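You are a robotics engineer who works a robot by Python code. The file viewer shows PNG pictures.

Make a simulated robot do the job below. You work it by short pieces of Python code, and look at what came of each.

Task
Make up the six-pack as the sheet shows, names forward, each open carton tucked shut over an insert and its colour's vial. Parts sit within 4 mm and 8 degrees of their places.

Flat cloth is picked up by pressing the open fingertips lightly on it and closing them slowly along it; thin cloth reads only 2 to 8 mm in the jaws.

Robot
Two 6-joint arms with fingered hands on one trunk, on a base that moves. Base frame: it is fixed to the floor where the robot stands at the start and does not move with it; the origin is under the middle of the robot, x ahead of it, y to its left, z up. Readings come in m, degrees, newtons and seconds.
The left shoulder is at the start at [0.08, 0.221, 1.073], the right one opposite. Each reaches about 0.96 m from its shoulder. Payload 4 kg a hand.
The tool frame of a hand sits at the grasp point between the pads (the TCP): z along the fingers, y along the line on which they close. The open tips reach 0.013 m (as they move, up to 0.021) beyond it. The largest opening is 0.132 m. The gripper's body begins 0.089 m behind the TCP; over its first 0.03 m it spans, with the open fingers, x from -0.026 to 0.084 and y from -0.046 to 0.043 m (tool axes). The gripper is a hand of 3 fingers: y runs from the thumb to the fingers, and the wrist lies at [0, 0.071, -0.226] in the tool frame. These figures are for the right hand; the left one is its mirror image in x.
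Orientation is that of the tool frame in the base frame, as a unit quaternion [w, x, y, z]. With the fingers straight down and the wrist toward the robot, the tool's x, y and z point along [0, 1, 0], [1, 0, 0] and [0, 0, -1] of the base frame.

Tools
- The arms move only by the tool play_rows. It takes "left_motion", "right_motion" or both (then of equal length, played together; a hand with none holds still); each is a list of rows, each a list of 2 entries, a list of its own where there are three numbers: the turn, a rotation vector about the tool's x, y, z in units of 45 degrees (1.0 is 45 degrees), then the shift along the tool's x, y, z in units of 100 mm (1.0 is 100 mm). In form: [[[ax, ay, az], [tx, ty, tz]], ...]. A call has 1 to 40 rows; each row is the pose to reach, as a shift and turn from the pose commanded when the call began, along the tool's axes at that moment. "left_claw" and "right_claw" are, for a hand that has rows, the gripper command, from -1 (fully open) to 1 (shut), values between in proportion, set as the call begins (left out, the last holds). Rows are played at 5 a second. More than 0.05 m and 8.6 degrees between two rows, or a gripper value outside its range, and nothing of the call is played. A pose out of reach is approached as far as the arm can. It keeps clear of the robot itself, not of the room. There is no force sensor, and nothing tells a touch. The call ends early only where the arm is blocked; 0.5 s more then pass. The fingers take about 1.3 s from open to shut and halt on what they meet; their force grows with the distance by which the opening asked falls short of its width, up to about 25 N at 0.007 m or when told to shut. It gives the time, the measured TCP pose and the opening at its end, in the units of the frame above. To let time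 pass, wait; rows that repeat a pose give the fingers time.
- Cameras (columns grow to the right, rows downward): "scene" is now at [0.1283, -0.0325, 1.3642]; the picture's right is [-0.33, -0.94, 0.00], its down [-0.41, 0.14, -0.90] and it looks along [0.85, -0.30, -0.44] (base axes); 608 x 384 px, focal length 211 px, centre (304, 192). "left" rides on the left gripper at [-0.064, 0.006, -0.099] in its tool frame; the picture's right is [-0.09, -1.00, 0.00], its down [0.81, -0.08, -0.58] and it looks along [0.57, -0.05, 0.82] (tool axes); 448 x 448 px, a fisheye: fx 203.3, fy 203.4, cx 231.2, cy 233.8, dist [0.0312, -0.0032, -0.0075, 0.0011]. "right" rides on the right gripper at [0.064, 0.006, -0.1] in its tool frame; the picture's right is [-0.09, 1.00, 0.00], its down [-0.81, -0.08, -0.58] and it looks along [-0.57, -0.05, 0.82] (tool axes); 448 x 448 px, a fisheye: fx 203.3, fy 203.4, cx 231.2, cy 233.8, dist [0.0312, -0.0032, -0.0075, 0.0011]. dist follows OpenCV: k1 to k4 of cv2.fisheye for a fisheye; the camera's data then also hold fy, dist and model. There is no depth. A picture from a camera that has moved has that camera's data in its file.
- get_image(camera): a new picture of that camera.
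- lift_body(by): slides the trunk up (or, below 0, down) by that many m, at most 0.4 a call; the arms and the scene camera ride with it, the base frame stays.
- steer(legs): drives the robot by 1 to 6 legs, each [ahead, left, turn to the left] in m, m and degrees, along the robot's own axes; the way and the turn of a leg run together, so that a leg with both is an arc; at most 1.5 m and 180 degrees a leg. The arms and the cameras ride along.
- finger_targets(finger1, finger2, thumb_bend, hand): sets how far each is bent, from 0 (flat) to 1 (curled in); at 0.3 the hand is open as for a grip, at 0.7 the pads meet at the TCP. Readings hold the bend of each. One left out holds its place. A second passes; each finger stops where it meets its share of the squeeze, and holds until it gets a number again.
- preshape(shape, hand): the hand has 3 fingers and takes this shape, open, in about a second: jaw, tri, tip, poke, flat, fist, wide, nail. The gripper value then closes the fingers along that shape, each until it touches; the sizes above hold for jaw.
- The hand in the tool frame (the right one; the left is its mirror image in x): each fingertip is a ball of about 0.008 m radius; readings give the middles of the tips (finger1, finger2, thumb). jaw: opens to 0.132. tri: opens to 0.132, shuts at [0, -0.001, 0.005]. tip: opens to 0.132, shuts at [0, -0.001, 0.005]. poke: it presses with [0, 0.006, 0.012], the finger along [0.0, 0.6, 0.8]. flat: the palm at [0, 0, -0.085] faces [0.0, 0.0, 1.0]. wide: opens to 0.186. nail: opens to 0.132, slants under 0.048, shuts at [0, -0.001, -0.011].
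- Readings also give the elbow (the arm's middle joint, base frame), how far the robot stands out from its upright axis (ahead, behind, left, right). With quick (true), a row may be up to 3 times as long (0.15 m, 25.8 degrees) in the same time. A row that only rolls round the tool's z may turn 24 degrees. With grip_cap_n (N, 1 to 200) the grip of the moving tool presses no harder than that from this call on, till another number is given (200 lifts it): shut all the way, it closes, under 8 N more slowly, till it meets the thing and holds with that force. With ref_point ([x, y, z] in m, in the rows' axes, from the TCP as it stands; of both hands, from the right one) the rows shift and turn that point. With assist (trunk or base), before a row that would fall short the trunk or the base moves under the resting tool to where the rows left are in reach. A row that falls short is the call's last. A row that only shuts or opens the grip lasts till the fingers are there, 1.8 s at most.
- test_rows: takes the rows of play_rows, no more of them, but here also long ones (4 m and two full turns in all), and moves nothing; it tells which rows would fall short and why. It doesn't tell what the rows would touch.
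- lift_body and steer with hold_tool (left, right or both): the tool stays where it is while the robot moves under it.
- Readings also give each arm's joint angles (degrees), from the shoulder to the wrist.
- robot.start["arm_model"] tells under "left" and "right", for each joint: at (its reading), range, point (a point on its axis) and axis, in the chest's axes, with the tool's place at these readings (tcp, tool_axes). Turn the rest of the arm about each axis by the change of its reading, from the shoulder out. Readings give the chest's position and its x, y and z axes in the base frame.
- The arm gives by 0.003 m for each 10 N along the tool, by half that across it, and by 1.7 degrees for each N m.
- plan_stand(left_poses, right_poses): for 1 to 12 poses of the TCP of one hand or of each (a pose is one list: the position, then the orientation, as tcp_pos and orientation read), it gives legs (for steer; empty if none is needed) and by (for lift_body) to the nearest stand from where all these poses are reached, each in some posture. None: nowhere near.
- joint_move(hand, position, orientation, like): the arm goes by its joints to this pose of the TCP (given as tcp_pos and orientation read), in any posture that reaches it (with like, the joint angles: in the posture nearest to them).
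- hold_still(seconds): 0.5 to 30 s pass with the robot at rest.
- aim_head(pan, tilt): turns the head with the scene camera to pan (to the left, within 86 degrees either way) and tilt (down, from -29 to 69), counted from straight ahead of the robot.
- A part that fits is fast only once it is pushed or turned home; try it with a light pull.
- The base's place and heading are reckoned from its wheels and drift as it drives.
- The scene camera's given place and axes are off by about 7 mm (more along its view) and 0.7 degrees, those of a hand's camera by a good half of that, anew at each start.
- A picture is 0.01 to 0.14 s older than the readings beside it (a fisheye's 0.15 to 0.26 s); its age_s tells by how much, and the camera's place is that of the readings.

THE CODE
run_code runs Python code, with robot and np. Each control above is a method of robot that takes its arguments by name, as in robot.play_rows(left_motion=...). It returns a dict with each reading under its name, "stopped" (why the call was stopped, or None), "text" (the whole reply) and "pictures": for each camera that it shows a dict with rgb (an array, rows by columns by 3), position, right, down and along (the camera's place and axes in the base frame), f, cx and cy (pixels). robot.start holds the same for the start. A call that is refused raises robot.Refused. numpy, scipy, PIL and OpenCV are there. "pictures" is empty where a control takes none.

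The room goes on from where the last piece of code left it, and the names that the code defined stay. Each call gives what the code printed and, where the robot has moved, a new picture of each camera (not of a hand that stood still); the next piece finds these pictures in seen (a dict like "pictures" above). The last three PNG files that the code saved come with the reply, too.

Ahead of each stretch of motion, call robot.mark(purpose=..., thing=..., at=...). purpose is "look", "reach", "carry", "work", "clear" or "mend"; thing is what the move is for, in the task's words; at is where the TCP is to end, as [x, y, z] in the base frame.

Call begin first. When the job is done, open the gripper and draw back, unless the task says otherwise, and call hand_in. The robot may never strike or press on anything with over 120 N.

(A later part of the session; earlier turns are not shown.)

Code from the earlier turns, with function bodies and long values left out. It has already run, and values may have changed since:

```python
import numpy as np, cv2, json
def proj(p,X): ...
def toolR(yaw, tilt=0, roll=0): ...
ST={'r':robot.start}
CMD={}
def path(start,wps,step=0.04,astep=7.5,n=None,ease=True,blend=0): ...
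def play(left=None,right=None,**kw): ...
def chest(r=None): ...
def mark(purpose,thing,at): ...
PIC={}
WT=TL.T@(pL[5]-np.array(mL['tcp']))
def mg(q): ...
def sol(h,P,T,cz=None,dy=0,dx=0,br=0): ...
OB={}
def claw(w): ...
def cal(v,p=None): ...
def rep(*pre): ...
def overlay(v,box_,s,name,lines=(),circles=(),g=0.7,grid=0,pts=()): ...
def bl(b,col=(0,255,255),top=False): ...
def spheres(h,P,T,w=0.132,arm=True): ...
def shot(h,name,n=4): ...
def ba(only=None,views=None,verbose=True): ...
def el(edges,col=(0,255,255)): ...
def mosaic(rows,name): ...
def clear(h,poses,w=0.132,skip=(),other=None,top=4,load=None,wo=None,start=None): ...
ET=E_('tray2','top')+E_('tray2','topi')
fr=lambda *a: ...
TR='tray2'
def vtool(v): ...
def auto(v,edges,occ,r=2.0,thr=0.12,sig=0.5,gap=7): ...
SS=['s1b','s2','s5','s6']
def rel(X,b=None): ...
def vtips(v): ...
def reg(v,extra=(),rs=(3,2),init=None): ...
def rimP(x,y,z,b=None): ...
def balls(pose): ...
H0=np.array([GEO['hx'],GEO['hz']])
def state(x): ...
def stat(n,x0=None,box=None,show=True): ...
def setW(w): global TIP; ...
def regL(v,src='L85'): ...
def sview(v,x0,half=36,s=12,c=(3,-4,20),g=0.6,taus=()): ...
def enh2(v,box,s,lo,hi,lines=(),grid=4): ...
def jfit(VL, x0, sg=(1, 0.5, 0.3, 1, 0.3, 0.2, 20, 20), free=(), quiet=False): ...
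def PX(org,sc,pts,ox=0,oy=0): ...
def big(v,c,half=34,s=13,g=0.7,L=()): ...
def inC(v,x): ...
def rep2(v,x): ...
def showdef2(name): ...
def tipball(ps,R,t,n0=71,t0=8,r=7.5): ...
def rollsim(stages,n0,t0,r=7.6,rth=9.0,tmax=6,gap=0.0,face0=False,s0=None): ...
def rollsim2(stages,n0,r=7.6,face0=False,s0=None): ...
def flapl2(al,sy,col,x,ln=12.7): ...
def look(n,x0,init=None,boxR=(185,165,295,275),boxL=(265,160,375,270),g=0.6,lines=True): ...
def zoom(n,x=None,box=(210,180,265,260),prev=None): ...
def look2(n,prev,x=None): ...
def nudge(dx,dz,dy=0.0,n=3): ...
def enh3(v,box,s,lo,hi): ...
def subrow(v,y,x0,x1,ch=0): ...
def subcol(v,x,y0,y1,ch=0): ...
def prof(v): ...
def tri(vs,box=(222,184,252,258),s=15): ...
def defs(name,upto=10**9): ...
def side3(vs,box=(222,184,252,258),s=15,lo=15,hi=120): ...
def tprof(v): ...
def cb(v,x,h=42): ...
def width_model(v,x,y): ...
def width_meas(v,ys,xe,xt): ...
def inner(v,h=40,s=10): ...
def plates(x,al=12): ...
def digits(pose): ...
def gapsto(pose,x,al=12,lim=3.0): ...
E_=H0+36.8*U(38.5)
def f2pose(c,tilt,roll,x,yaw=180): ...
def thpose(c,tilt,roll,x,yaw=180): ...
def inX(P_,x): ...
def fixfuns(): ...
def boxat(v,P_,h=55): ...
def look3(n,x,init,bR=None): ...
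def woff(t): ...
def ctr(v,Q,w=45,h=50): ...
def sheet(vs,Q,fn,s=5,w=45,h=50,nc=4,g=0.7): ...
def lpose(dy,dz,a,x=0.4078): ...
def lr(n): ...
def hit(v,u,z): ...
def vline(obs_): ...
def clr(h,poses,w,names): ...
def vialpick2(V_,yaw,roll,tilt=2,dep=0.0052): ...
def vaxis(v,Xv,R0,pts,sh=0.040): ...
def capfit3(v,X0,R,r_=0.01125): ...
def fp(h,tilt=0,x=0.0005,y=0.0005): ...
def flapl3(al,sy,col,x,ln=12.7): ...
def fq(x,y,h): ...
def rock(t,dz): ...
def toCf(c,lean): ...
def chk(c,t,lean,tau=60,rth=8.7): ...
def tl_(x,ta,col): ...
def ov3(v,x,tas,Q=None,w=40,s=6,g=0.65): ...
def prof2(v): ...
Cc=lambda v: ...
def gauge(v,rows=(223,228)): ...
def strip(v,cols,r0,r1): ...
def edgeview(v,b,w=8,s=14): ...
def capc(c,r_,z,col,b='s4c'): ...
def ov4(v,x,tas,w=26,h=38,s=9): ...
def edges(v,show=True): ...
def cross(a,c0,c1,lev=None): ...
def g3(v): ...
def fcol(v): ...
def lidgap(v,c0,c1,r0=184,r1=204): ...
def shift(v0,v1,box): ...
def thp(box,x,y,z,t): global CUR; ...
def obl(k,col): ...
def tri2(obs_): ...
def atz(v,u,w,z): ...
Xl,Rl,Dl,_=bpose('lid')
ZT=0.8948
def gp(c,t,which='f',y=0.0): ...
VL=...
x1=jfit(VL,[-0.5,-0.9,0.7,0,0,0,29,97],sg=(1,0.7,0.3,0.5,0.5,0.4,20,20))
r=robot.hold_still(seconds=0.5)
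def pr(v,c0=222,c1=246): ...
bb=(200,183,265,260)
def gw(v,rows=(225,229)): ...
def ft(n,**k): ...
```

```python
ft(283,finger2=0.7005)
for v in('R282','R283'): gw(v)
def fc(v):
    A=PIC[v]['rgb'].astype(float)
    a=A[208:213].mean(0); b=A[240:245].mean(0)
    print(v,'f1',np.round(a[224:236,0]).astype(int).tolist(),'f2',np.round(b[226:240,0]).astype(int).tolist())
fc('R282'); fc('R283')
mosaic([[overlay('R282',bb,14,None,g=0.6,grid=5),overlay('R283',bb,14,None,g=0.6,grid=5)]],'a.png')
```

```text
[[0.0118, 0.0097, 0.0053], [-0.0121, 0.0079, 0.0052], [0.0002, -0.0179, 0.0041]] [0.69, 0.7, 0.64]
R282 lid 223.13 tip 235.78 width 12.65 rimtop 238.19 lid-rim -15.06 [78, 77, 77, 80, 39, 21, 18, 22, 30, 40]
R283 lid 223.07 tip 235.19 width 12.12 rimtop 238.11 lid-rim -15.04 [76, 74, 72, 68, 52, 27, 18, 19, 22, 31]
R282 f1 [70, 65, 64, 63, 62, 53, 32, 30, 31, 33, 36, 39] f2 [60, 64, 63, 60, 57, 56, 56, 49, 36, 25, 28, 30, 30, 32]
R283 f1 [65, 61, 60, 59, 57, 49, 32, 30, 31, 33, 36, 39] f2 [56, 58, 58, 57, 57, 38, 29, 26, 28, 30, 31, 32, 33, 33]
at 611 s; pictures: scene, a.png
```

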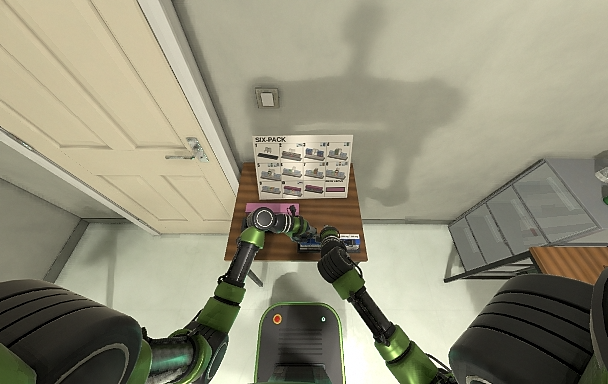

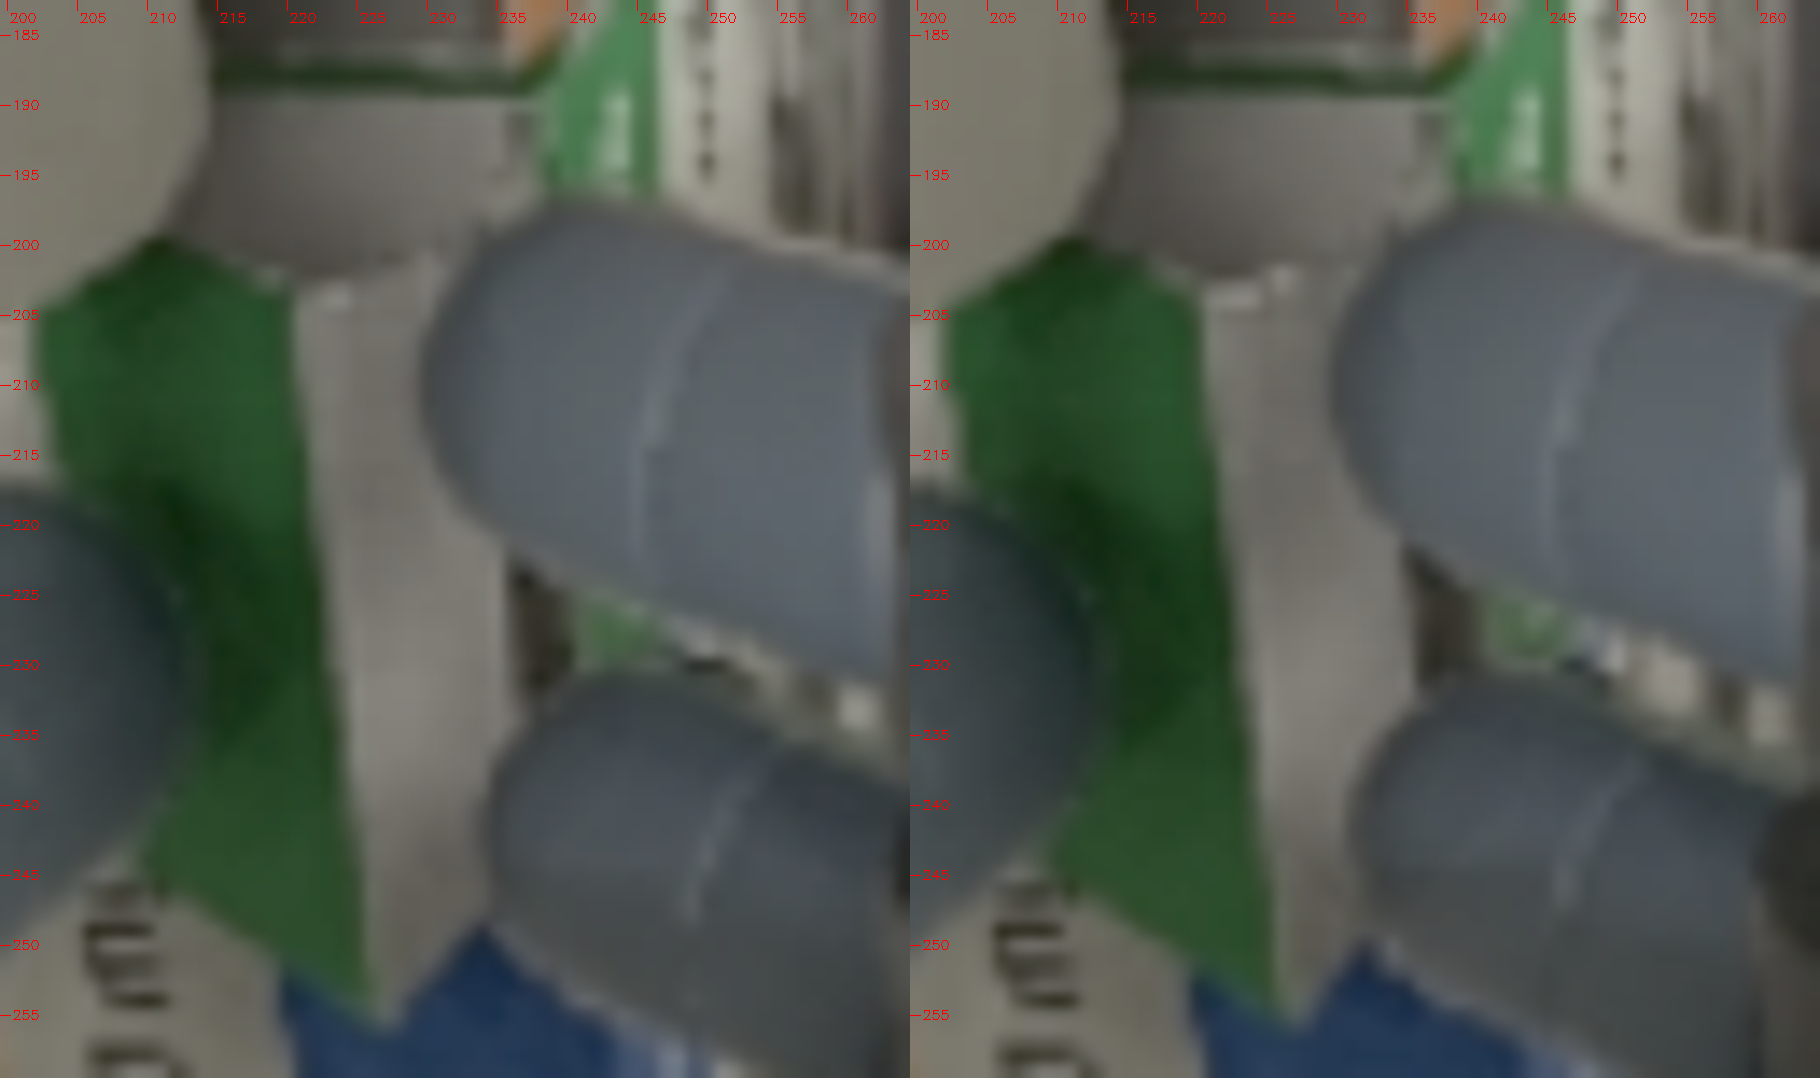

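```python
mark('work','lid of the green carton',CMD['right'][0])
r=robot.finger_targets(finger1=0.653,finger2=0.653,hand='right')
ft(284,thumb_bend=0.7005)
for v in('R280','R284'):
    try: gw(v)
    except Exception as e: print(e)
pr('R284',224,248)
mosaic([[overlay('R280',bb,14,None,g=0.6,grid=5),overlay('R284',bb,14,None,g=0.6,grid=5)]],'a.png')
```

```text
[[0.0119, 0.0165, 0.0043], [-0.0125, 0.0161, 0.0049], [0.0001, -0.01, 0.0042]] [0.65, 0.65, 0.69]
R280 lid 229.02 tip 239.07 width 10.04 rimtop 238.21 lid-rim -9.19 [90, 90, 85, 68, 40, 50, 42, 32, 40, 65]
R284 lid 231.70 tip 239.59 width 7.89 rimtop 238.24 lid-rim -6.54 [86, 88, 89, 83, 52, 53, 42, 32, 40, 64]
R284 (191, 195) c224 R [51, 54, 56, 58, 59, 60, 62, 63, 64, 68, 74, 79, 59, 52, 54, 51, 36, 33, 44, 70, 80, 38, 39, 89] 
                     G [49, 52, 54, 56, 57, 58, 60, 60, 62, 66, 72, 77, 59, 56, 66, 76, 71, 72, 79, 100, 109, 68, 65, 102]
R284 (223, 228) c224 R [22, 23, 23, 18, 14, 12, 13, 25, 66, 88, 88, 86, 86, 87, 88, 83, 57, 49, 38, 31, 40, 69, 47, 39] 
                     G [30, 33, 38, 41, 42, 43, 41, 44, 74, 90, 87, 84, 84, 85, 86, 83, 62, 64, 62, 60, 68, 94, 73, 63]
at 613 s; pictures: scene, a.png
```

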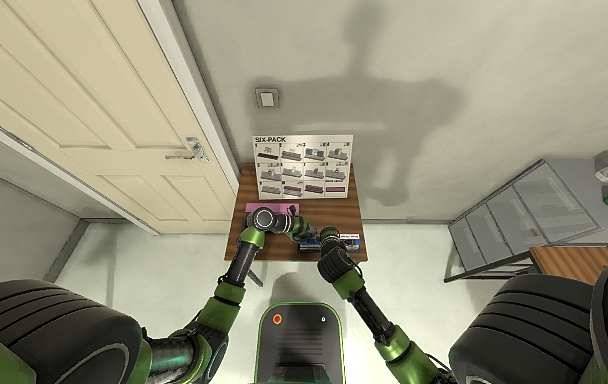

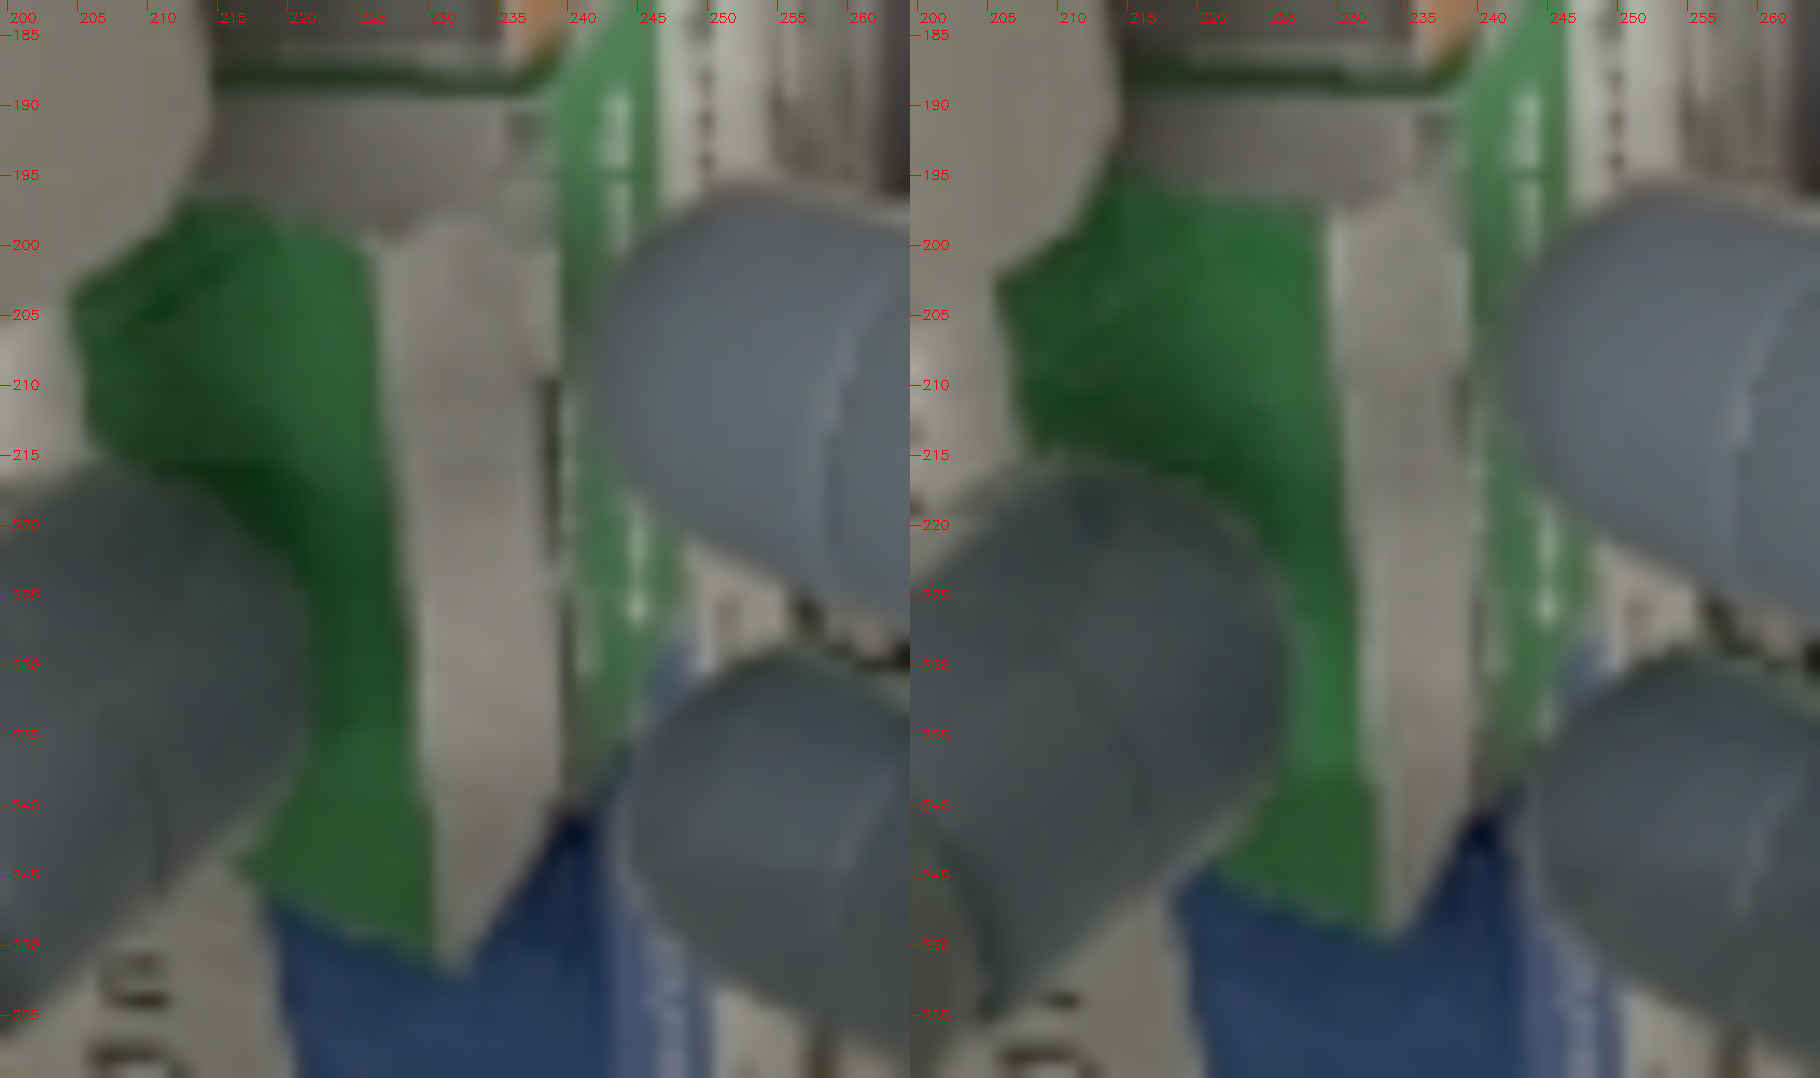

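```python
TIP={'f':np.array([0.0163,0.0048]),'th':np.array([-0.0103,0.0042])}
reg('R284',init='R279'); print(inC('R284',x1),balls(CMD['right']))
P,T=CMD['right']; th0=P+T@[0,TIP['th'][0],TIP['th'][1]]
def thd(dx,dz,t): T_=toolR(180,t); return th0+np.array([dx,0,dz])/1000-T_@[0,TIP['th'][0],TIP['th'][1]],T_
p=[thd(-0.5,-1.6,-16.5),thd(-1.0,-3.2,-15.5)]
r=play(right=p+[p[-1]]*3)
shot('right','R285',20); reg('R285',init='R284'); print(rel(vtips('R285')))
bb=(185,183,250,260)
mosaic([[overlay('R284',bb,14,None,g=0.6,grid=5),overlay('R285',bb,14,None,g=0.6,grid=5)]],'a.png')
```

```text
R284 t0=-0.1(0.2) r0=0.1(0.1) t1=-0.3(0.2) r1=0.1(0.1) t2=-0.2(0.1) r2=0.1(0.1)
[[-30.9 -12.4   9.1]
 [-30.5  12.    8.4]
 [ -5.7  -0.3  17. ]] [array([-30.6,   9.5]), array([-5.4, 18. ])]
t 614.3 stopped None chest [0.2772, -0.0047, 1.471]
  right [ 0.3909 -0.0989  0.9107] err mm [-0.5 -1.1 -0.2] deg 0.3 w 0.0137 q [-34.3, -25.3, 0.0, 120.5, -36.6, -51.2, -133.7]
R285 t0=-1.4(0.2) r0=0.2(0.1) t1=0.5(0.2) r1=0.2(0.1) t2=0.0(0.1) r2=0.1(0.1)
[[-32.1 -13.4   6.8]
 [-31.4  11.    6.4]
 [ -6.5  -1.8  14. ]]
at 614 s; pictures: scene, right, a.png
```

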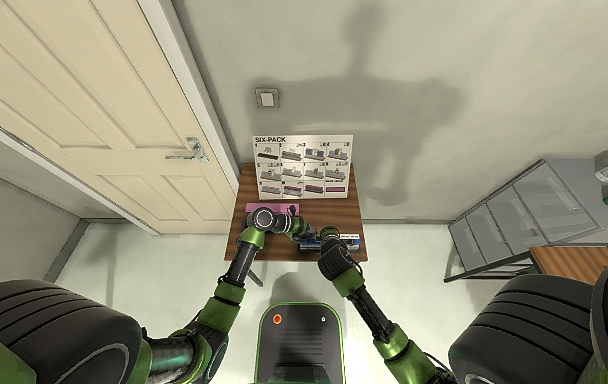

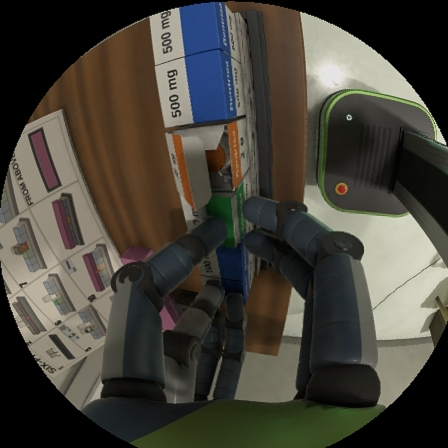

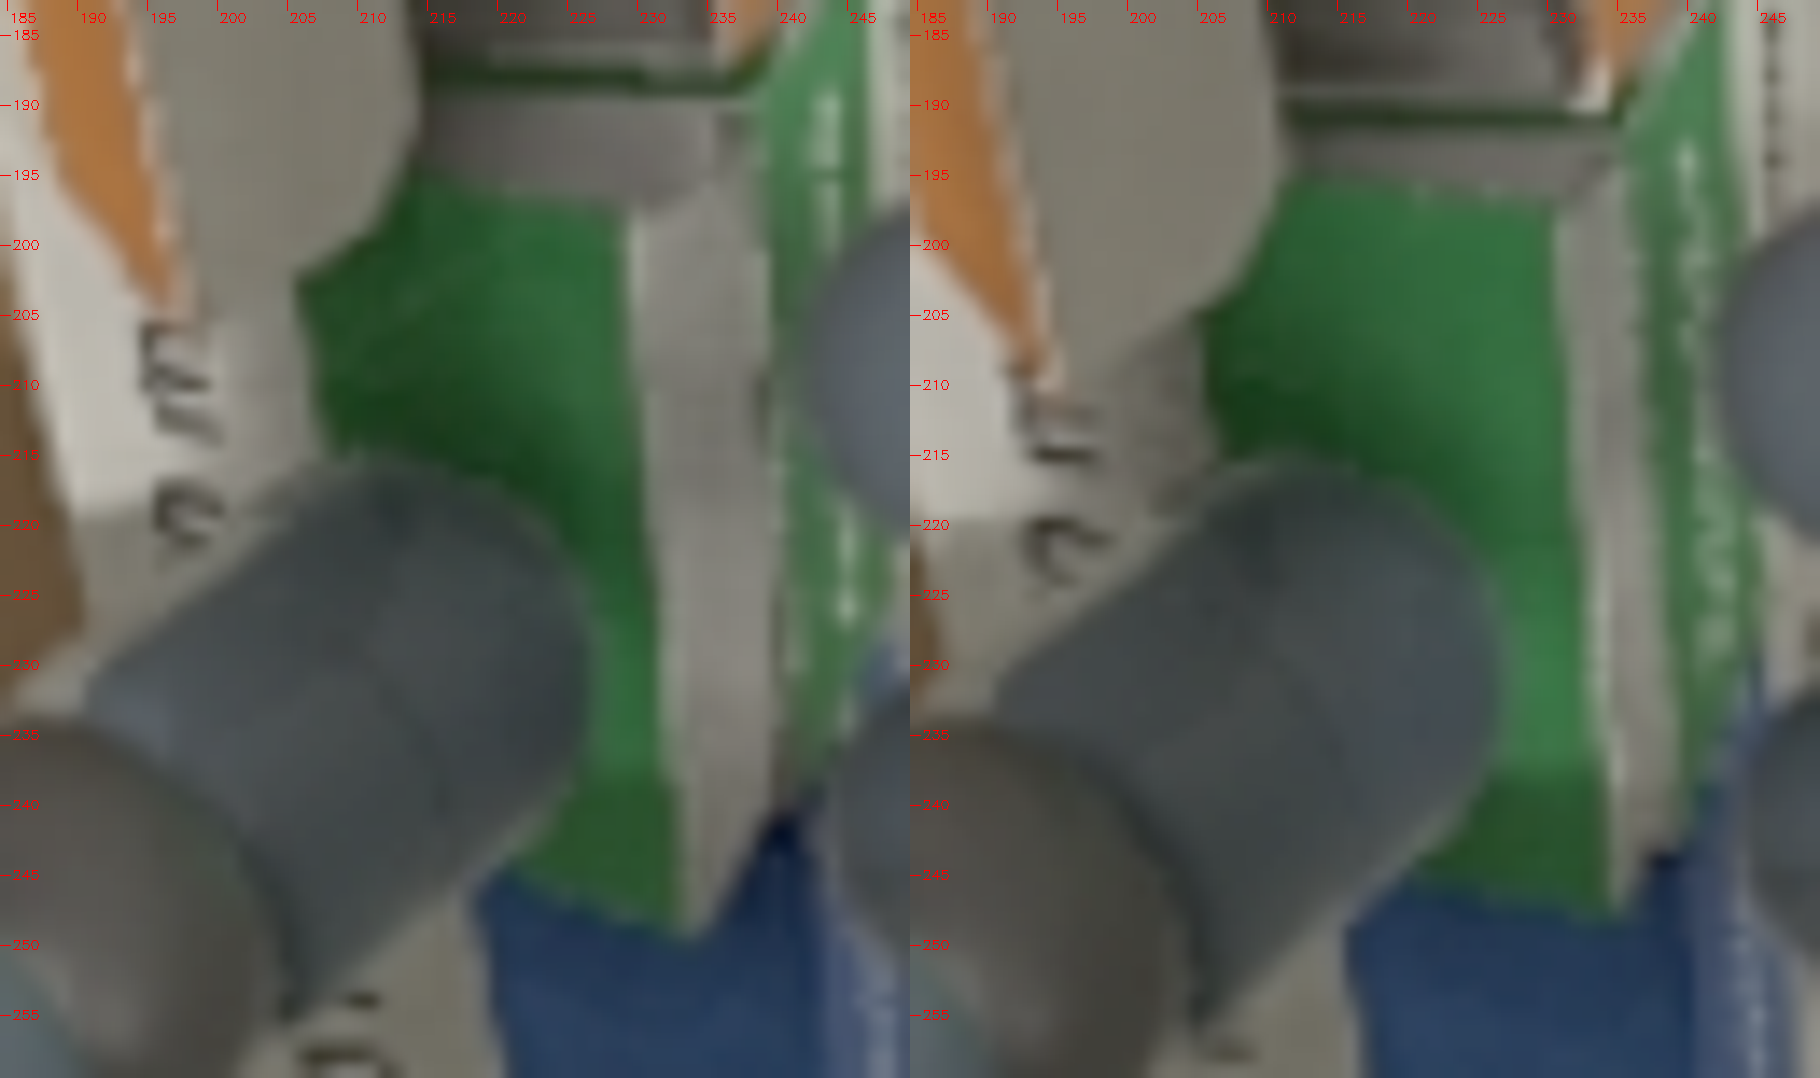

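```python
p=[thd(-2,-5.2,-14.5),thd(-2.8,-6.8,-14),thd(-3,-8.0,-14)]
r=play(right=p+[p[-1]]*3)
shot('right','R286',16); shot('left','L286',8); reg('R286',init='R285'); print(rel(vtips('R286')))
p=[thd(-3,-5,-14),thd(-3,-1,-14),thd(-3,1,-14)]
r=play(right=p+[p[-1]]*3)
shot('right','R287',16); shot('left','L287',8)
mosaic([[overlay('R286',bb,14,None,g=0.6,grid=5),overlay('R287',bb,14,None,g=0.6,grid=5)]],'a.png')
```

```text
t 616.2 stopped None chest [0.2771, -0.0046, 1.4709]
  right [ 0.3883 -0.0994  0.9075] err mm [-1.2 -1.6  1.1] deg 0.4 w 0.0137 q [-33.8, -24.9, 0.0, 120.1, -34.9, -51.9, -135.0]
R286 t0=-1.5(0.2) r0=0.0(0.1) t1=-0.2(0.2) r1=0.1(0.1) t2=-0.9(0.1) r2=-0.1(0.1)
[[-34.  -13.9   4.2]
 [-33.3  10.5   3.9]
 [ -8.6  -2.9  12.3]]
t 617.5 stopped None chest [0.2773, -0.0047, 1.471]
  right [ 0.3883 -0.0987  0.9159] err mm [-1.2 -0.9  0.5] deg 0.2 w 0.0131 q [-33.7, -24.8, 0.0, 121.6, -34.0, -53.3, -136.3]
at 618 s; pictures: scene, right, a.png
```

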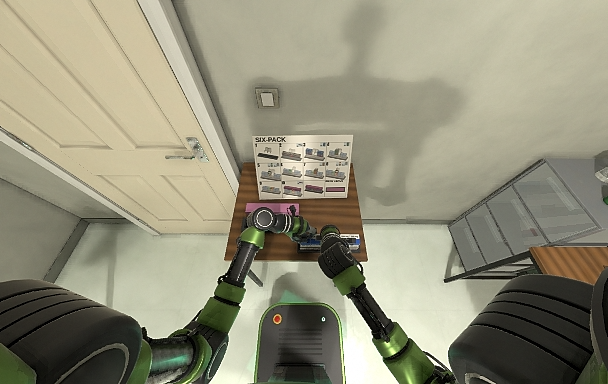

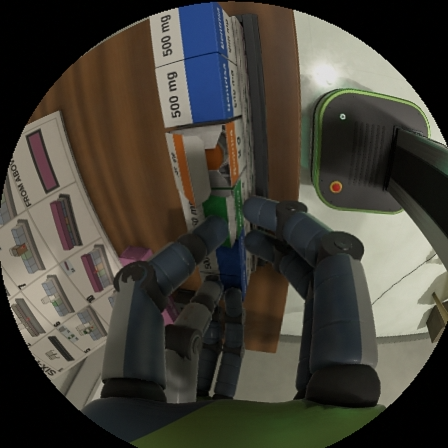

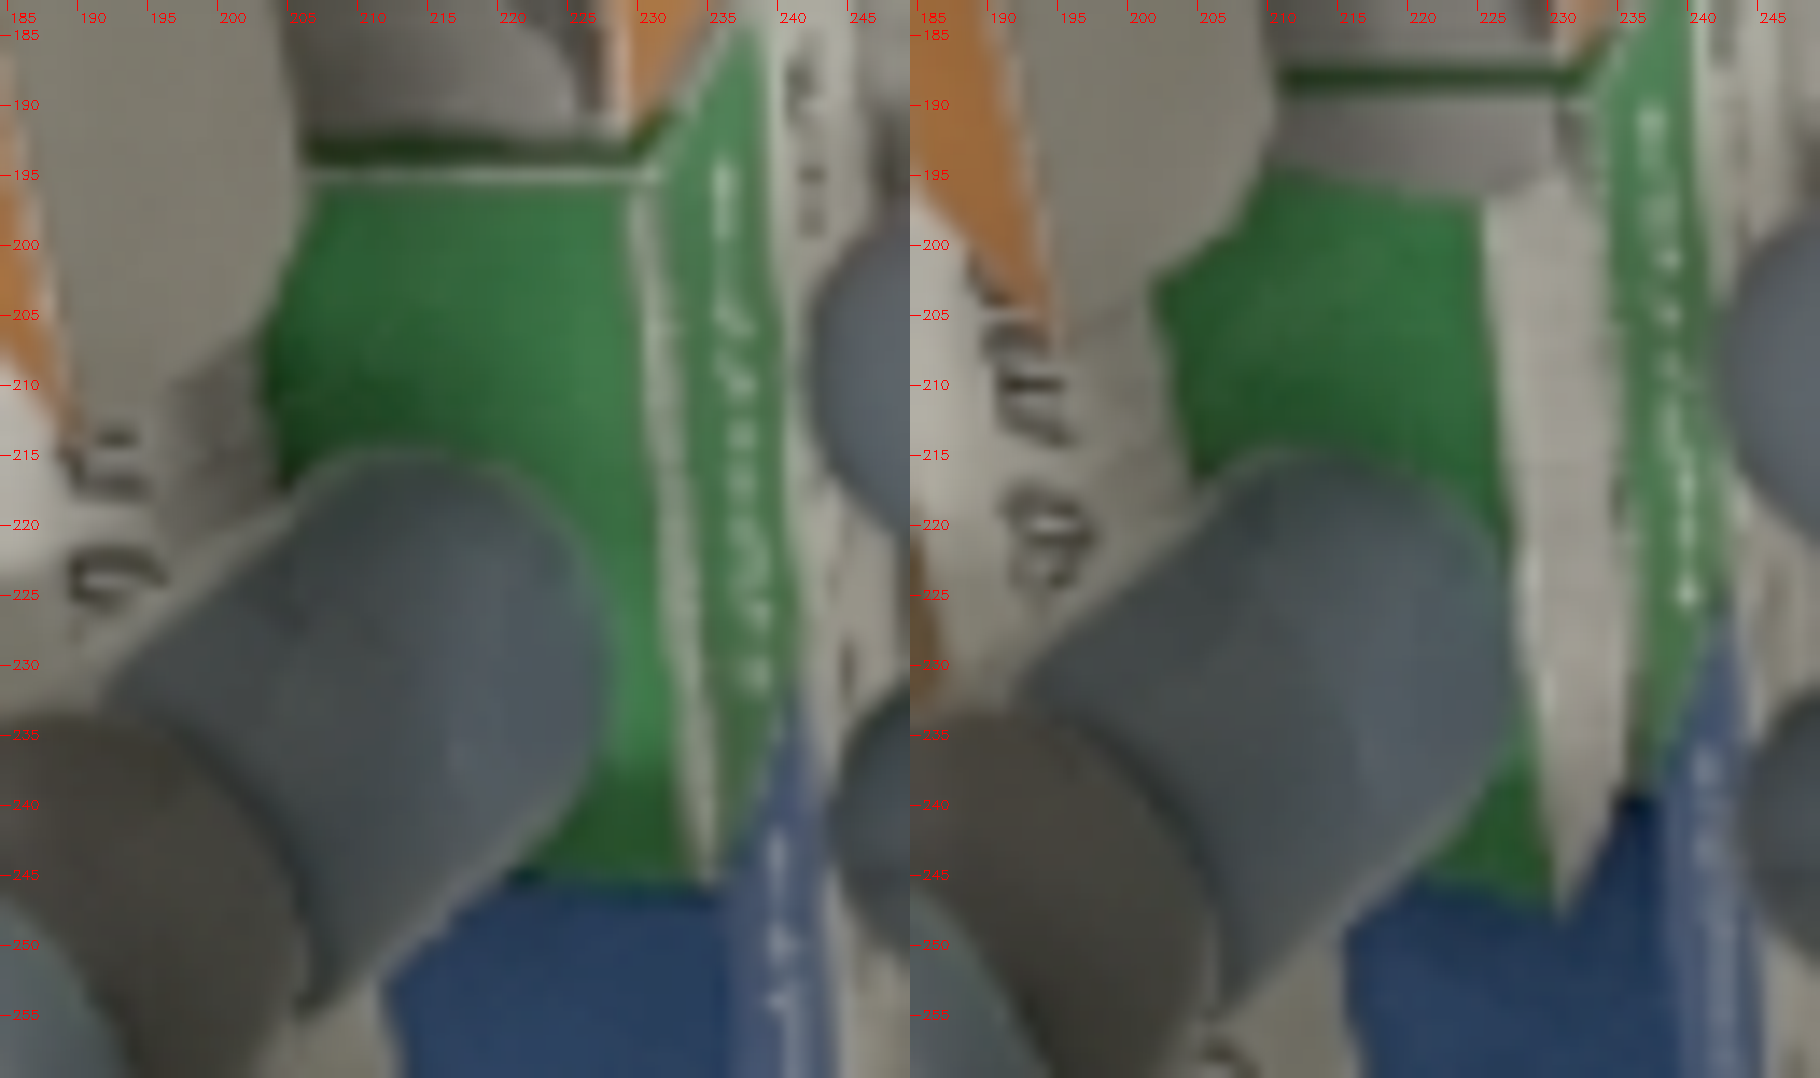

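```python
Tg=toolR(180,0,0); Pg=np.array([Xl[0],Xl[1],0.8489-0.011])-Tg[:,2]*0.005; Pp=np.array([0.4082,-0.1192,ZT+0.0006-0.011])-Tg[:,2]*0.005
def camat(h,P,T):
    v='L287' if h=='left' else 'R287'; p=dict(PIC[v]); P0,T0=vtool(v); c=cal(v); M=T@T0.T
    q=dict(c); q['position']=P+M@(c['position']-P0)
    for k in('right','down','along'): q[k]=M@c[k]
    return q
for P_,yaw,tilt,roll in(((0.345,0.06,0.90),160,-5,0),((0.345,0.06,0.90),160,-5,20),((0.345,0.06,0.90),160,-5,-20),((0.35,0.08,0.90),170,0,-25),((0.35,0.08,0.90),170,0,25),((0.34,0.04,0.89),165,-8,-30),((0.34,0.04,0.89),165,-8,30)):
    T_=toolR(yaw,tilt,roll); P_=np.array(P_); q=sol('left',P_,T_); c=camat('left',P_,T_)
    print(P_,yaw,tilt,roll,'margin',None if q is None else round(mg(q)),'cam',np.round(c['position'],3),'z',np.round(T_[:,2],2),[np.round(proj(c,np.array(Q))[0]).tolist() for Q in((0.389,-0.002,0.895),(0.427,-0.002,0.895),(0.389,-0.12,0.87),(0.389,-0.236,0.895))],'wrist',np.round(P_+T_@WT,3))
print(chest()[0], ST['r']['stands out'] if 'stands out' in ST['r'] else '')
```

```text
[0.345 0.06  0.9  ] 160 -5 0 margin 10 cam [0.354 0.12  0.996] z [ 0.08 -0.03 -1.  ] [[303.0, 269.0], [345.0, 256.0], [296.0, 316.0], [300.0, 360.0]] wrist [0.26  0.091 1.119]
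[0.345 0.06  0.9  ] 160 -5 20 margin -2 cam [0.367 0.147 0.97 ] z [-0.04 -0.35 -0.94] [[300.0, 252.0], [344.0, 243.0], [293.0, 276.0], [294.0, 311.0]] wrist [0.288 0.163 1.105]
[0.345 0.06  0.9  ] 160 -5 -20 margin 23 cam [0.34  0.086 1.011] z [ 0.19  0.29 -0.94] [[307.0, 285.0], [350.0, 268.0], [304.0, 357.0], [312.0, 411.0]] wrist [0.235 0.018 1.105]
[0.35 0.08 0.9 ] 170 0 -25 margin 24 cam [0.349 0.093 1.013] z [ 0.07  0.42 -0.91] [[291.0, 329.0], [337.0, 319.0], [279.0, 395.0], [277.0, 448.0]] wrist [ 0.264 -0.002  1.104]
[0.35 0.08 0.9 ] 170 0 25 margin -7 cam [0.363 0.174 0.963] z [-0.07 -0.42 -0.91] [[279.0, 267.0], [318.0, 265.0], [268.0, 279.0], [264.0, 309.0]] wrist [0.297 0.186 1.104]
[0.34 0.04 0.89] 165 -8 -30 margin 34 cam [0.322 0.048 1.002] z [ 0.25  0.45 -0.86] [[314.0, 273.0], [356.0, 259.0], [302.0, 375.0], [308.0, 440.0]] wrist [ 0.217 -0.044  1.074]
[0.34 0.04 0.89] 165 -8 30 margin 2 cam [0.355 0.139 0.943] z [-0.01 -0.51 -0.86] [[304.0, 243.0], [350.0, 235.0], [286.0, 257.0], [284.0, 288.0]] wrist [0.275 0.174 1.074]
[ 0.0013 -0.0025  1.471 ] [0.492, 0.29, 0.31, 0.362]
at 618 s; pictures: none, as the robot has not moved
```

```python
rng=np.random.default_rng(0); best=[]
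pts=[np.array(Q) for Q in((0.386,0.0,0.868),(0.386,0.0,0.925),(0.431,0.0,0.895),(0.386,-0.12,0.868),(0.386,-0.238,0.868),(0.386,-0.238,0.9))]
def occl(c,L,Q):
    d=Q-c['position']; n=np.linalg.norm(d); d/=n; w=L[:,:3]-c['position']; s=w@d; return ((np.linalg.norm(w-np.outer(s,d),axis=1)-L[:,3])[(s>0.02)&(s<n)].min(initial=1))
for i in range(1500):
    yaw=rng.uniform(120,180); tilt=rng.uniform(-55,0); roll=rng.uniform(-15,45); T_=toolR(yaw,tilt,roll)
    P_=np.array([rng.uniform(0.28,0.37),rng.uniform(-0.02,0.12),rng.uniform(0.86,0.97)])
    c=camat('left',P_,T_)
    if c['position'][0]>0.34: continue
    U_=np.array([proj(c,Q)[0] for Q in pts]); rad=np.hypot(U_[:,0]-231,U_[:,1]-234)
    if rad.max()>170 or U_[:,1].max()>330: continue
    L,N=spheres('left',P_,T_,0.017,arm=False); L=L[[n_ in('f','th') for n_ in N]]
    oc=min(occl(c,L,Q) for Q in pts)
    if oc<0.002: continue
    if (L[:,2]-L[:,3]).min()<0.85 or (L[:,0]+L[:,3]).max()>0.365: continue
    q=sol('left',P_,T_)
    if q is None or mg(q)<12: continue
    best.append((np.linalg.norm(c['position']-[0.39,-0.04,0.89]),np.round(P_,3).tolist(),round(yaw),round(tilt),round(roll),round(mg(q)),np.round(c['position'],3).tolist(),np.round(U_).tolist()))
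best.sort(key=lambda t:t[0]); print(len(best))
for b in best[:10]: print(b)
```

```text
74
(np.float64(0.17948288405352528), [0.334, -0.005, 0.925], 167, -55, 22, 27, [0.298, 0.097, 0.962], [[210.0, 128.0], [277.0, 160.0], [272.0, 113.0], [223.0, 208.0], [229.0, 241.0], [244.0, 252.0]])
(np.float64(0.18081263717935805), [0.323, -0.002, 0.9], 178, -51, 32, 31, [0.284, 0.101, 0.93], [[253.0, 138.0], [318.0, 183.0], [311.0, 132.0], [238.0, 213.0], [232.0, 244.0], [246.0, 256.0]])
(np.float64(0.18775248427152993), [0.314, -0.018, 0.951], 125, -34, -5, 23, [0.322, 0.06, 1.034], [[206.0, 105.0], [248.0, 101.0], [254.0, 66.0], [275.0, 175.0], [308.0, 213.0], [323.0, 221.0]])
(np.float64(0.18836565430653826), [0.307, 0.03, 0.902], 127, -29, -4, 27, [0.317, 0.102, 0.99], [[291.0, 142.0], [352.0, 159.0], [344.0, 109.0], [333.0, 210.0], [349.0, 243.0], [364.0, 253.0]])
(np.float64(0.19128712663105527), [0.313, -0.014, 0.953], 178, -51, 38, 27, [0.283, 0.093, 0.976], [[212.0, 83.0], [272.0, 116.0], [274.0, 78.0], [214.0, 166.0], [216.0, 205.0], [229.0, 216.0]])
(np.float64(0.19183014809112225), [0.326, 0.009, 0.914], 168, -37, 1, 33, [0.28, 0.083, 0.988], [[252.0, 175.0], [305.0, 203.0], [307.0, 170.0], [253.0, 261.0], [253.0, 304.0], [265.0, 316.0]])
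(np.float64(0.1920156546723439), [0.322, 0.003, 0.921], 159, -36, -5, 32, [0.281, 0.072, 1.002], [[249.0, 164.0], [302.0, 182.0], [304.0, 154.0], [263.0, 254.0], [268.0, 300.0], [282.0, 311.0]])
(np.float64(0.19219813357496104), [0.329, 0.039, 0.899], 126, -38, -3, 29, [0.336, 0.123, 0.976], [[269.0, 163.0], [332.0, 186.0], [322.0, 128.0], [309.0, 215.0], [326.0, 238.0], [341.0, 247.0]])
(np.float64(0.19417857857039403), [0.313, 0.02, 0.924], 145, -42, 20, 28, [0.322, 0.121, 0.975], [[253.0, 117.0], [312.0, 150.0], [313.0, 96.0], [278.0, 179.0], [288.0, 207.0], [301.0, 218.0]])
(np.float64(0.19604443779131847), [0.319, 0.003, 0.912], 163, -53, -5, 25, [0.253, 0.074, 0.972], [[235.0, 166.0], [295.0, 182.0], [284.0, 156.0], [242.0, 256.0], [244.0, 301.0], [260.0, 310.0]])
at 618 s; pictures: none, as the robot has not moved
```

```python
Pg=np.array([Xl[0],Xl[1],0.8489-0.006])-Tg[:,2]*0.005; GR=(Pg,Tg)
P,T=CMD['left']; LV=(np.array([0.318,0.03,0.922]),toolR(150,-42,10))
pl=path(CMD['left'],[(P+[0,0.004,0.022],T),([0.365,0.015,0.945],toolR(120,-31,4)),LV],step=0.03,blend=0.7)
P,T=CMD['right']; H=(Pg+[0,0,0.035],Tg)
pr=path(CMD['right'],[(P+[0.001,0,0.016],T),(P+[0.006,0.002,0.042],toolR(180,-11)),([0.46,-0.04,0.965],toolR(180,-6)),([0.555,0.105,0.925],toolR(180,-1)),H],step=0.03,blend=0.7)
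pr=[CMD['right']]*2+pr
print(len(pl),len(pr))
OB['glid']=(rimP(0.002,0,0.014,'s3c'),np.eye(3),np.array([0.017,0.019,0.014]))
SK=('table','s4clid','s4ctuk','s4cfL','s4cfR')
clear('left',pl,w=0.016,skip=SK,other=pr,wo=0.053,top=6)
clear('right',pr[:5],w=0.053,skip=SK+('glid',),other=pl,wo=0.016,top=6)
clear('right',pr[5:],w=0.053,skip=SK,other=pl[5:],wo=0.016,top=6,start=pr[4])
clear('right',[GR],w=0.053,skip=SK,other=[LV],wo=0.016,top=6,start=H)
clear('right',[(Pp+[0.05,0.0,0.04],Tg),(Pp+[0,0,0.035],Tg),(Pp,Tg)],w=0.053,skip=SK+('glid','olid'),other=[LV],wo=0.016,top=6,start=(Pp+[0.05,0,0.04],Tg))
c=camat('left',*LV); print(np.round(c['position'],3),[np.round(proj(c,Q)[0]).tolist() for Q in pts])
print([np.round(q[0],3).tolist() for q in pr[:7]])
```

```text
9 15
left rows 9 step 0.018 7.5 margin 21 dq 35 | s1b 10mm r0 f; s2 22mm r0 th; OTHER 24mm r0 th/th; glid 27mm r0 th; s3c 39mm r0 th; tray2 54mm r0 f
right rows 5 step 0.027 3.1 margin 22 dq 7 | olid 12mm r0 th; s3c 16mm r0 th; s2 23mm r0 th; OTHER 24mm r0 th/th; s4c 24mm r0 th; s1b 48mm r0 f
right rows 10 step 0.030 1.7 margin 24 dq 9 | lid 25mm r9 th; glid 26mm r0 f; holder 27mm r9 f; sheet 32mm r9 th; OTHER 37mm r0 f/th; s1b 49mm r2 f
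right rows 1 step 0.035 0.0 margin 44 dq 0 | holder -1mm r0 f; lid 4mm r0 th; sheet 17mm r0 th; stand 68mm r0 th; OTHER 70mm r0 fore/palm; nest 127mm r0 f
right rows 3 step 0.050 0.0 margin 11 dq 7 | s4c 7mm r2 th; s3c 7mm r2 th; s2 25mm r2 f; s5 25mm r2 f; tray2 27mm r2 f; nest 45mm r2 f
[0.304 0.125 0.983] [[252.0, 151.0], [305.0, 180.0], [306.0, 134.0], [270.0, 215.0], [278.0, 246.0], [291.0, 256.0]]
[[0.389, -0.098, 0.915], [0.389, -0.098, 0.915], [0.391, -0.097, 0.933], [0.401, -0.091, 0.955], [0.421, -0.073, 0.96], [0.444, -0.054, 0.963], [0.464, -0.033, 0.962]]
at 618 s; pictures: none, as the robot has not moved
```

```python
for q in pl: print(np.round(q[0],3),np.round(sol('left',*q)).tolist())
for yaw,tilt,roll,P_ in((127,-30,-4,(0.31,0.03,0.915)),(135,-34,5,(0.315,0.035,0.92)),(130,-36,10,(0.315,0.035,0.92))):
    T_=toolR(yaw,tilt,roll); c=camat('left',np.array(P_),T_); L,N=spheres('left',np.array(P_),T_,0.017,arm=False); L=L[[n_ in('f','th') for n_ in N]]
    print(yaw,tilt,roll,np.round(sol('left',np.array(P_),T_)).tolist(),np.round(c['position'],3),[np.round(proj(c,Q)[0]).tolist() for Q in pts],round(min(occl(c,L,Q) for Q in pts),3))
```

```text
[ 0.408 -0.026  0.924] [-17.0, -8.0, 0.0, 106.0, 58.0, -75.0, 108.0]
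[ 0.398 -0.015  0.934] [-15.0, -12.0, 0.0, 111.0, 59.0, -71.0, 110.0]
[ 0.385 -0.003  0.938] [-13.0, -18.0, 0.0, 114.0, 61.0, -65.0, 111.0]
[0.372 0.009 0.943] [-12.0, -23.0, 0.0, 118.0, 63.0, -59.0, 112.0]
[0.359 0.017 0.942] [-12.0, -28.0, 0.0, 119.0, 66.0, -51.0, 111.0]
[0.347 0.021 0.936] [-14.0, -33.0, 0.0, 120.0, 71.0, -40.0, 107.0]
[0.335 0.025 0.93 ] [-19.0, -37.0, 0.0, 119.0, 81.0, -28.0, 99.0]
[0.323 0.028 0.924] [-27.0, -41.0, 0.0, 117.0, 108.0, -14.0, 76.0]
[0.318 0.03  0.922] [-32.0, -42.0, 0.0, 116.0, 143.0, -9.0, 43.0]
127 -30 -4 [-27.0, -39.0, 0.0, 122.0, 58.0, -25.0, 113.0] [0.32  0.104 1.001] [[276.0, 141.0], [332.0, 156.0], [327.0, 109.0], [321.0, 206.0], [339.0, 238.0], [354.0, 248.0]] 0.007
135 -34 5 [-18.0, -39.0, 0.0, 120.0, 73.0, -31.0, 104.0] [0.325 0.121 0.994] [[270.0, 144.0], [323.0, 170.0], [324.0, 119.0], [303.0, 205.0], [317.0, 235.0], [331.0, 245.0]] 0.002
130 -36 10 [-6.0, -35.0, 0.0, 117.0, 79.0, -52.0, 99.0] [0.339 0.124 0.987] [[267.0, 129.0], [324.0, 157.0], [323.0, 100.0], [306.0, 184.0], [322.0, 210.0], [336.0, 221.0]] 0.012
at 618 s; pictures: none, as the robot has not moved
```

```python
P,T=CMD['left']; LV=(np.array([0.302,0.035,0.92]),toolR(130,-36,10))
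pl=path(CMD['left'],[(P+[0,0.004,0.022],T),([0.36,0.015,0.945],toolR(111,-29,4)),LV],step=0.03,blend=0.7)
clear('left',pl,w=0.016,skip=SK,other=pr,wo=0.053,top=5)
clear('right',pr[:5],w=0.053,skip=SK+('glid',),other=pl,wo=0.016,top=5)
clear('right',pr[5:],w=0.053,skip=SK,other=pl[5:],wo=0.016,top=5,start=pr[4])
clear('right',[GR],w=0.053,skip=SK,other=[LV],wo=0.016,top=6,start=H)
clear('right',[(Pp+[0.05,0.0,0.04],Tg),(Pp,Tg)],w=0.053,skip=SK+('glid','olid','s2','s5','tray2','nest'),other=[LV],wo=0.016,top=4,start=(Pp+[0.05,0,0.04],Tg))
```

```text
left rows 7 step 0.026 6.6 margin 28 dq 6 | s1b 9mm r0 f; s2 21mm r0 th; OTHER 23mm r0 th/th; glid 27mm r0 th; s3c 39mm r0 th
right rows 5 step 0.027 3.1 margin 22 dq 7 | olid 12mm r0 th; s3c 16mm r0 th; s2 23mm r0 th; OTHER 23mm r0 th/th; s4c 24mm r0 th
right rows 10 step 0.030 1.7 margin 24 dq 9 | lid 25mm r9 th; glid 26mm r0 f; holder 27mm r9 f; sheet 32mm r9 th; s1b 49mm r2 f
right rows 1 step 0.035 0.0 margin 44 dq 0 | holder -1mm r0 f; lid 4mm r0 th; sheet 17mm r0 th; OTHER 63mm r0 fore/palm; stand 68mm r0 th; nest 127mm r0 f
right rows 2 step 0.064 0.0 margin 11 dq 8 | s4c 7mm r1 th; s3c 7mm r1 th; s1b 61mm r1 f; s6 61mm r1 f
at 618 s; pictures: none, as the robot has not moved
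```

```python
mark('reach','pink lid',GR[0])
r=play(left=pl,right=pr+[pr[-1]]*2,right_claw=claw(0.054),grip_cap_n=200)
shot('right','R288',10); shot('left','L288',10); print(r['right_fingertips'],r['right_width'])
showdef2('reg'); showdef2('trim')
for r_ in(4,2,1.5):
    auto('R288',E_('lid')+E_('table','top')+ET,['lid',TR]+SS,r=r_); ba(only=fr(),views=['R288'],verbose=False)
rep('R288')
mosaic([[overlay('R288',(0,0,448,448),3,None,bl('lid')+obl('holder',(255,255,0))+el(ET),g=0.7)]],'a.png')
mosaic([[overlay('L288',(180,60,400,300),6,None,g=0.7,grid=20)]],'b.png')
```

```text
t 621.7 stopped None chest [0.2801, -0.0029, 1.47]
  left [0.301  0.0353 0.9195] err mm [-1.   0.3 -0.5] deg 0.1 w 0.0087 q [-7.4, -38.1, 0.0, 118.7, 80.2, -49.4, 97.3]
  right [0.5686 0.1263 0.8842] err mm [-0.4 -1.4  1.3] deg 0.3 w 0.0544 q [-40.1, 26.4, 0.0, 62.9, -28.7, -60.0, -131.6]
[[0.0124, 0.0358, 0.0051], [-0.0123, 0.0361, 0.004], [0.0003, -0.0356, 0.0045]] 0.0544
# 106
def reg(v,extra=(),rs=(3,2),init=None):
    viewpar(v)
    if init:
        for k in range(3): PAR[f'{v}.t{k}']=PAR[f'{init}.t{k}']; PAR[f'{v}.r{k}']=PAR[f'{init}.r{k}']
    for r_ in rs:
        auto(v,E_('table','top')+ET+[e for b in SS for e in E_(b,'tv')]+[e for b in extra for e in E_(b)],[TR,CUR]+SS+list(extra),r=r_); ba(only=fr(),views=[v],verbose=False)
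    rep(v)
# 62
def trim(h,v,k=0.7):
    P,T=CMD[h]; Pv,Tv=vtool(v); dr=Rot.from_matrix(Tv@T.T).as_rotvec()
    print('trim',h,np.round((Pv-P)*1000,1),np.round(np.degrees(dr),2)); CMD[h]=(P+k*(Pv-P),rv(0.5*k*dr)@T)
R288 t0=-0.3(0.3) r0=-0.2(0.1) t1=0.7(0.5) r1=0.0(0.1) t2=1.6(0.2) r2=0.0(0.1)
at 622 s; pictures: scene, right, left, a.png, b.png
```

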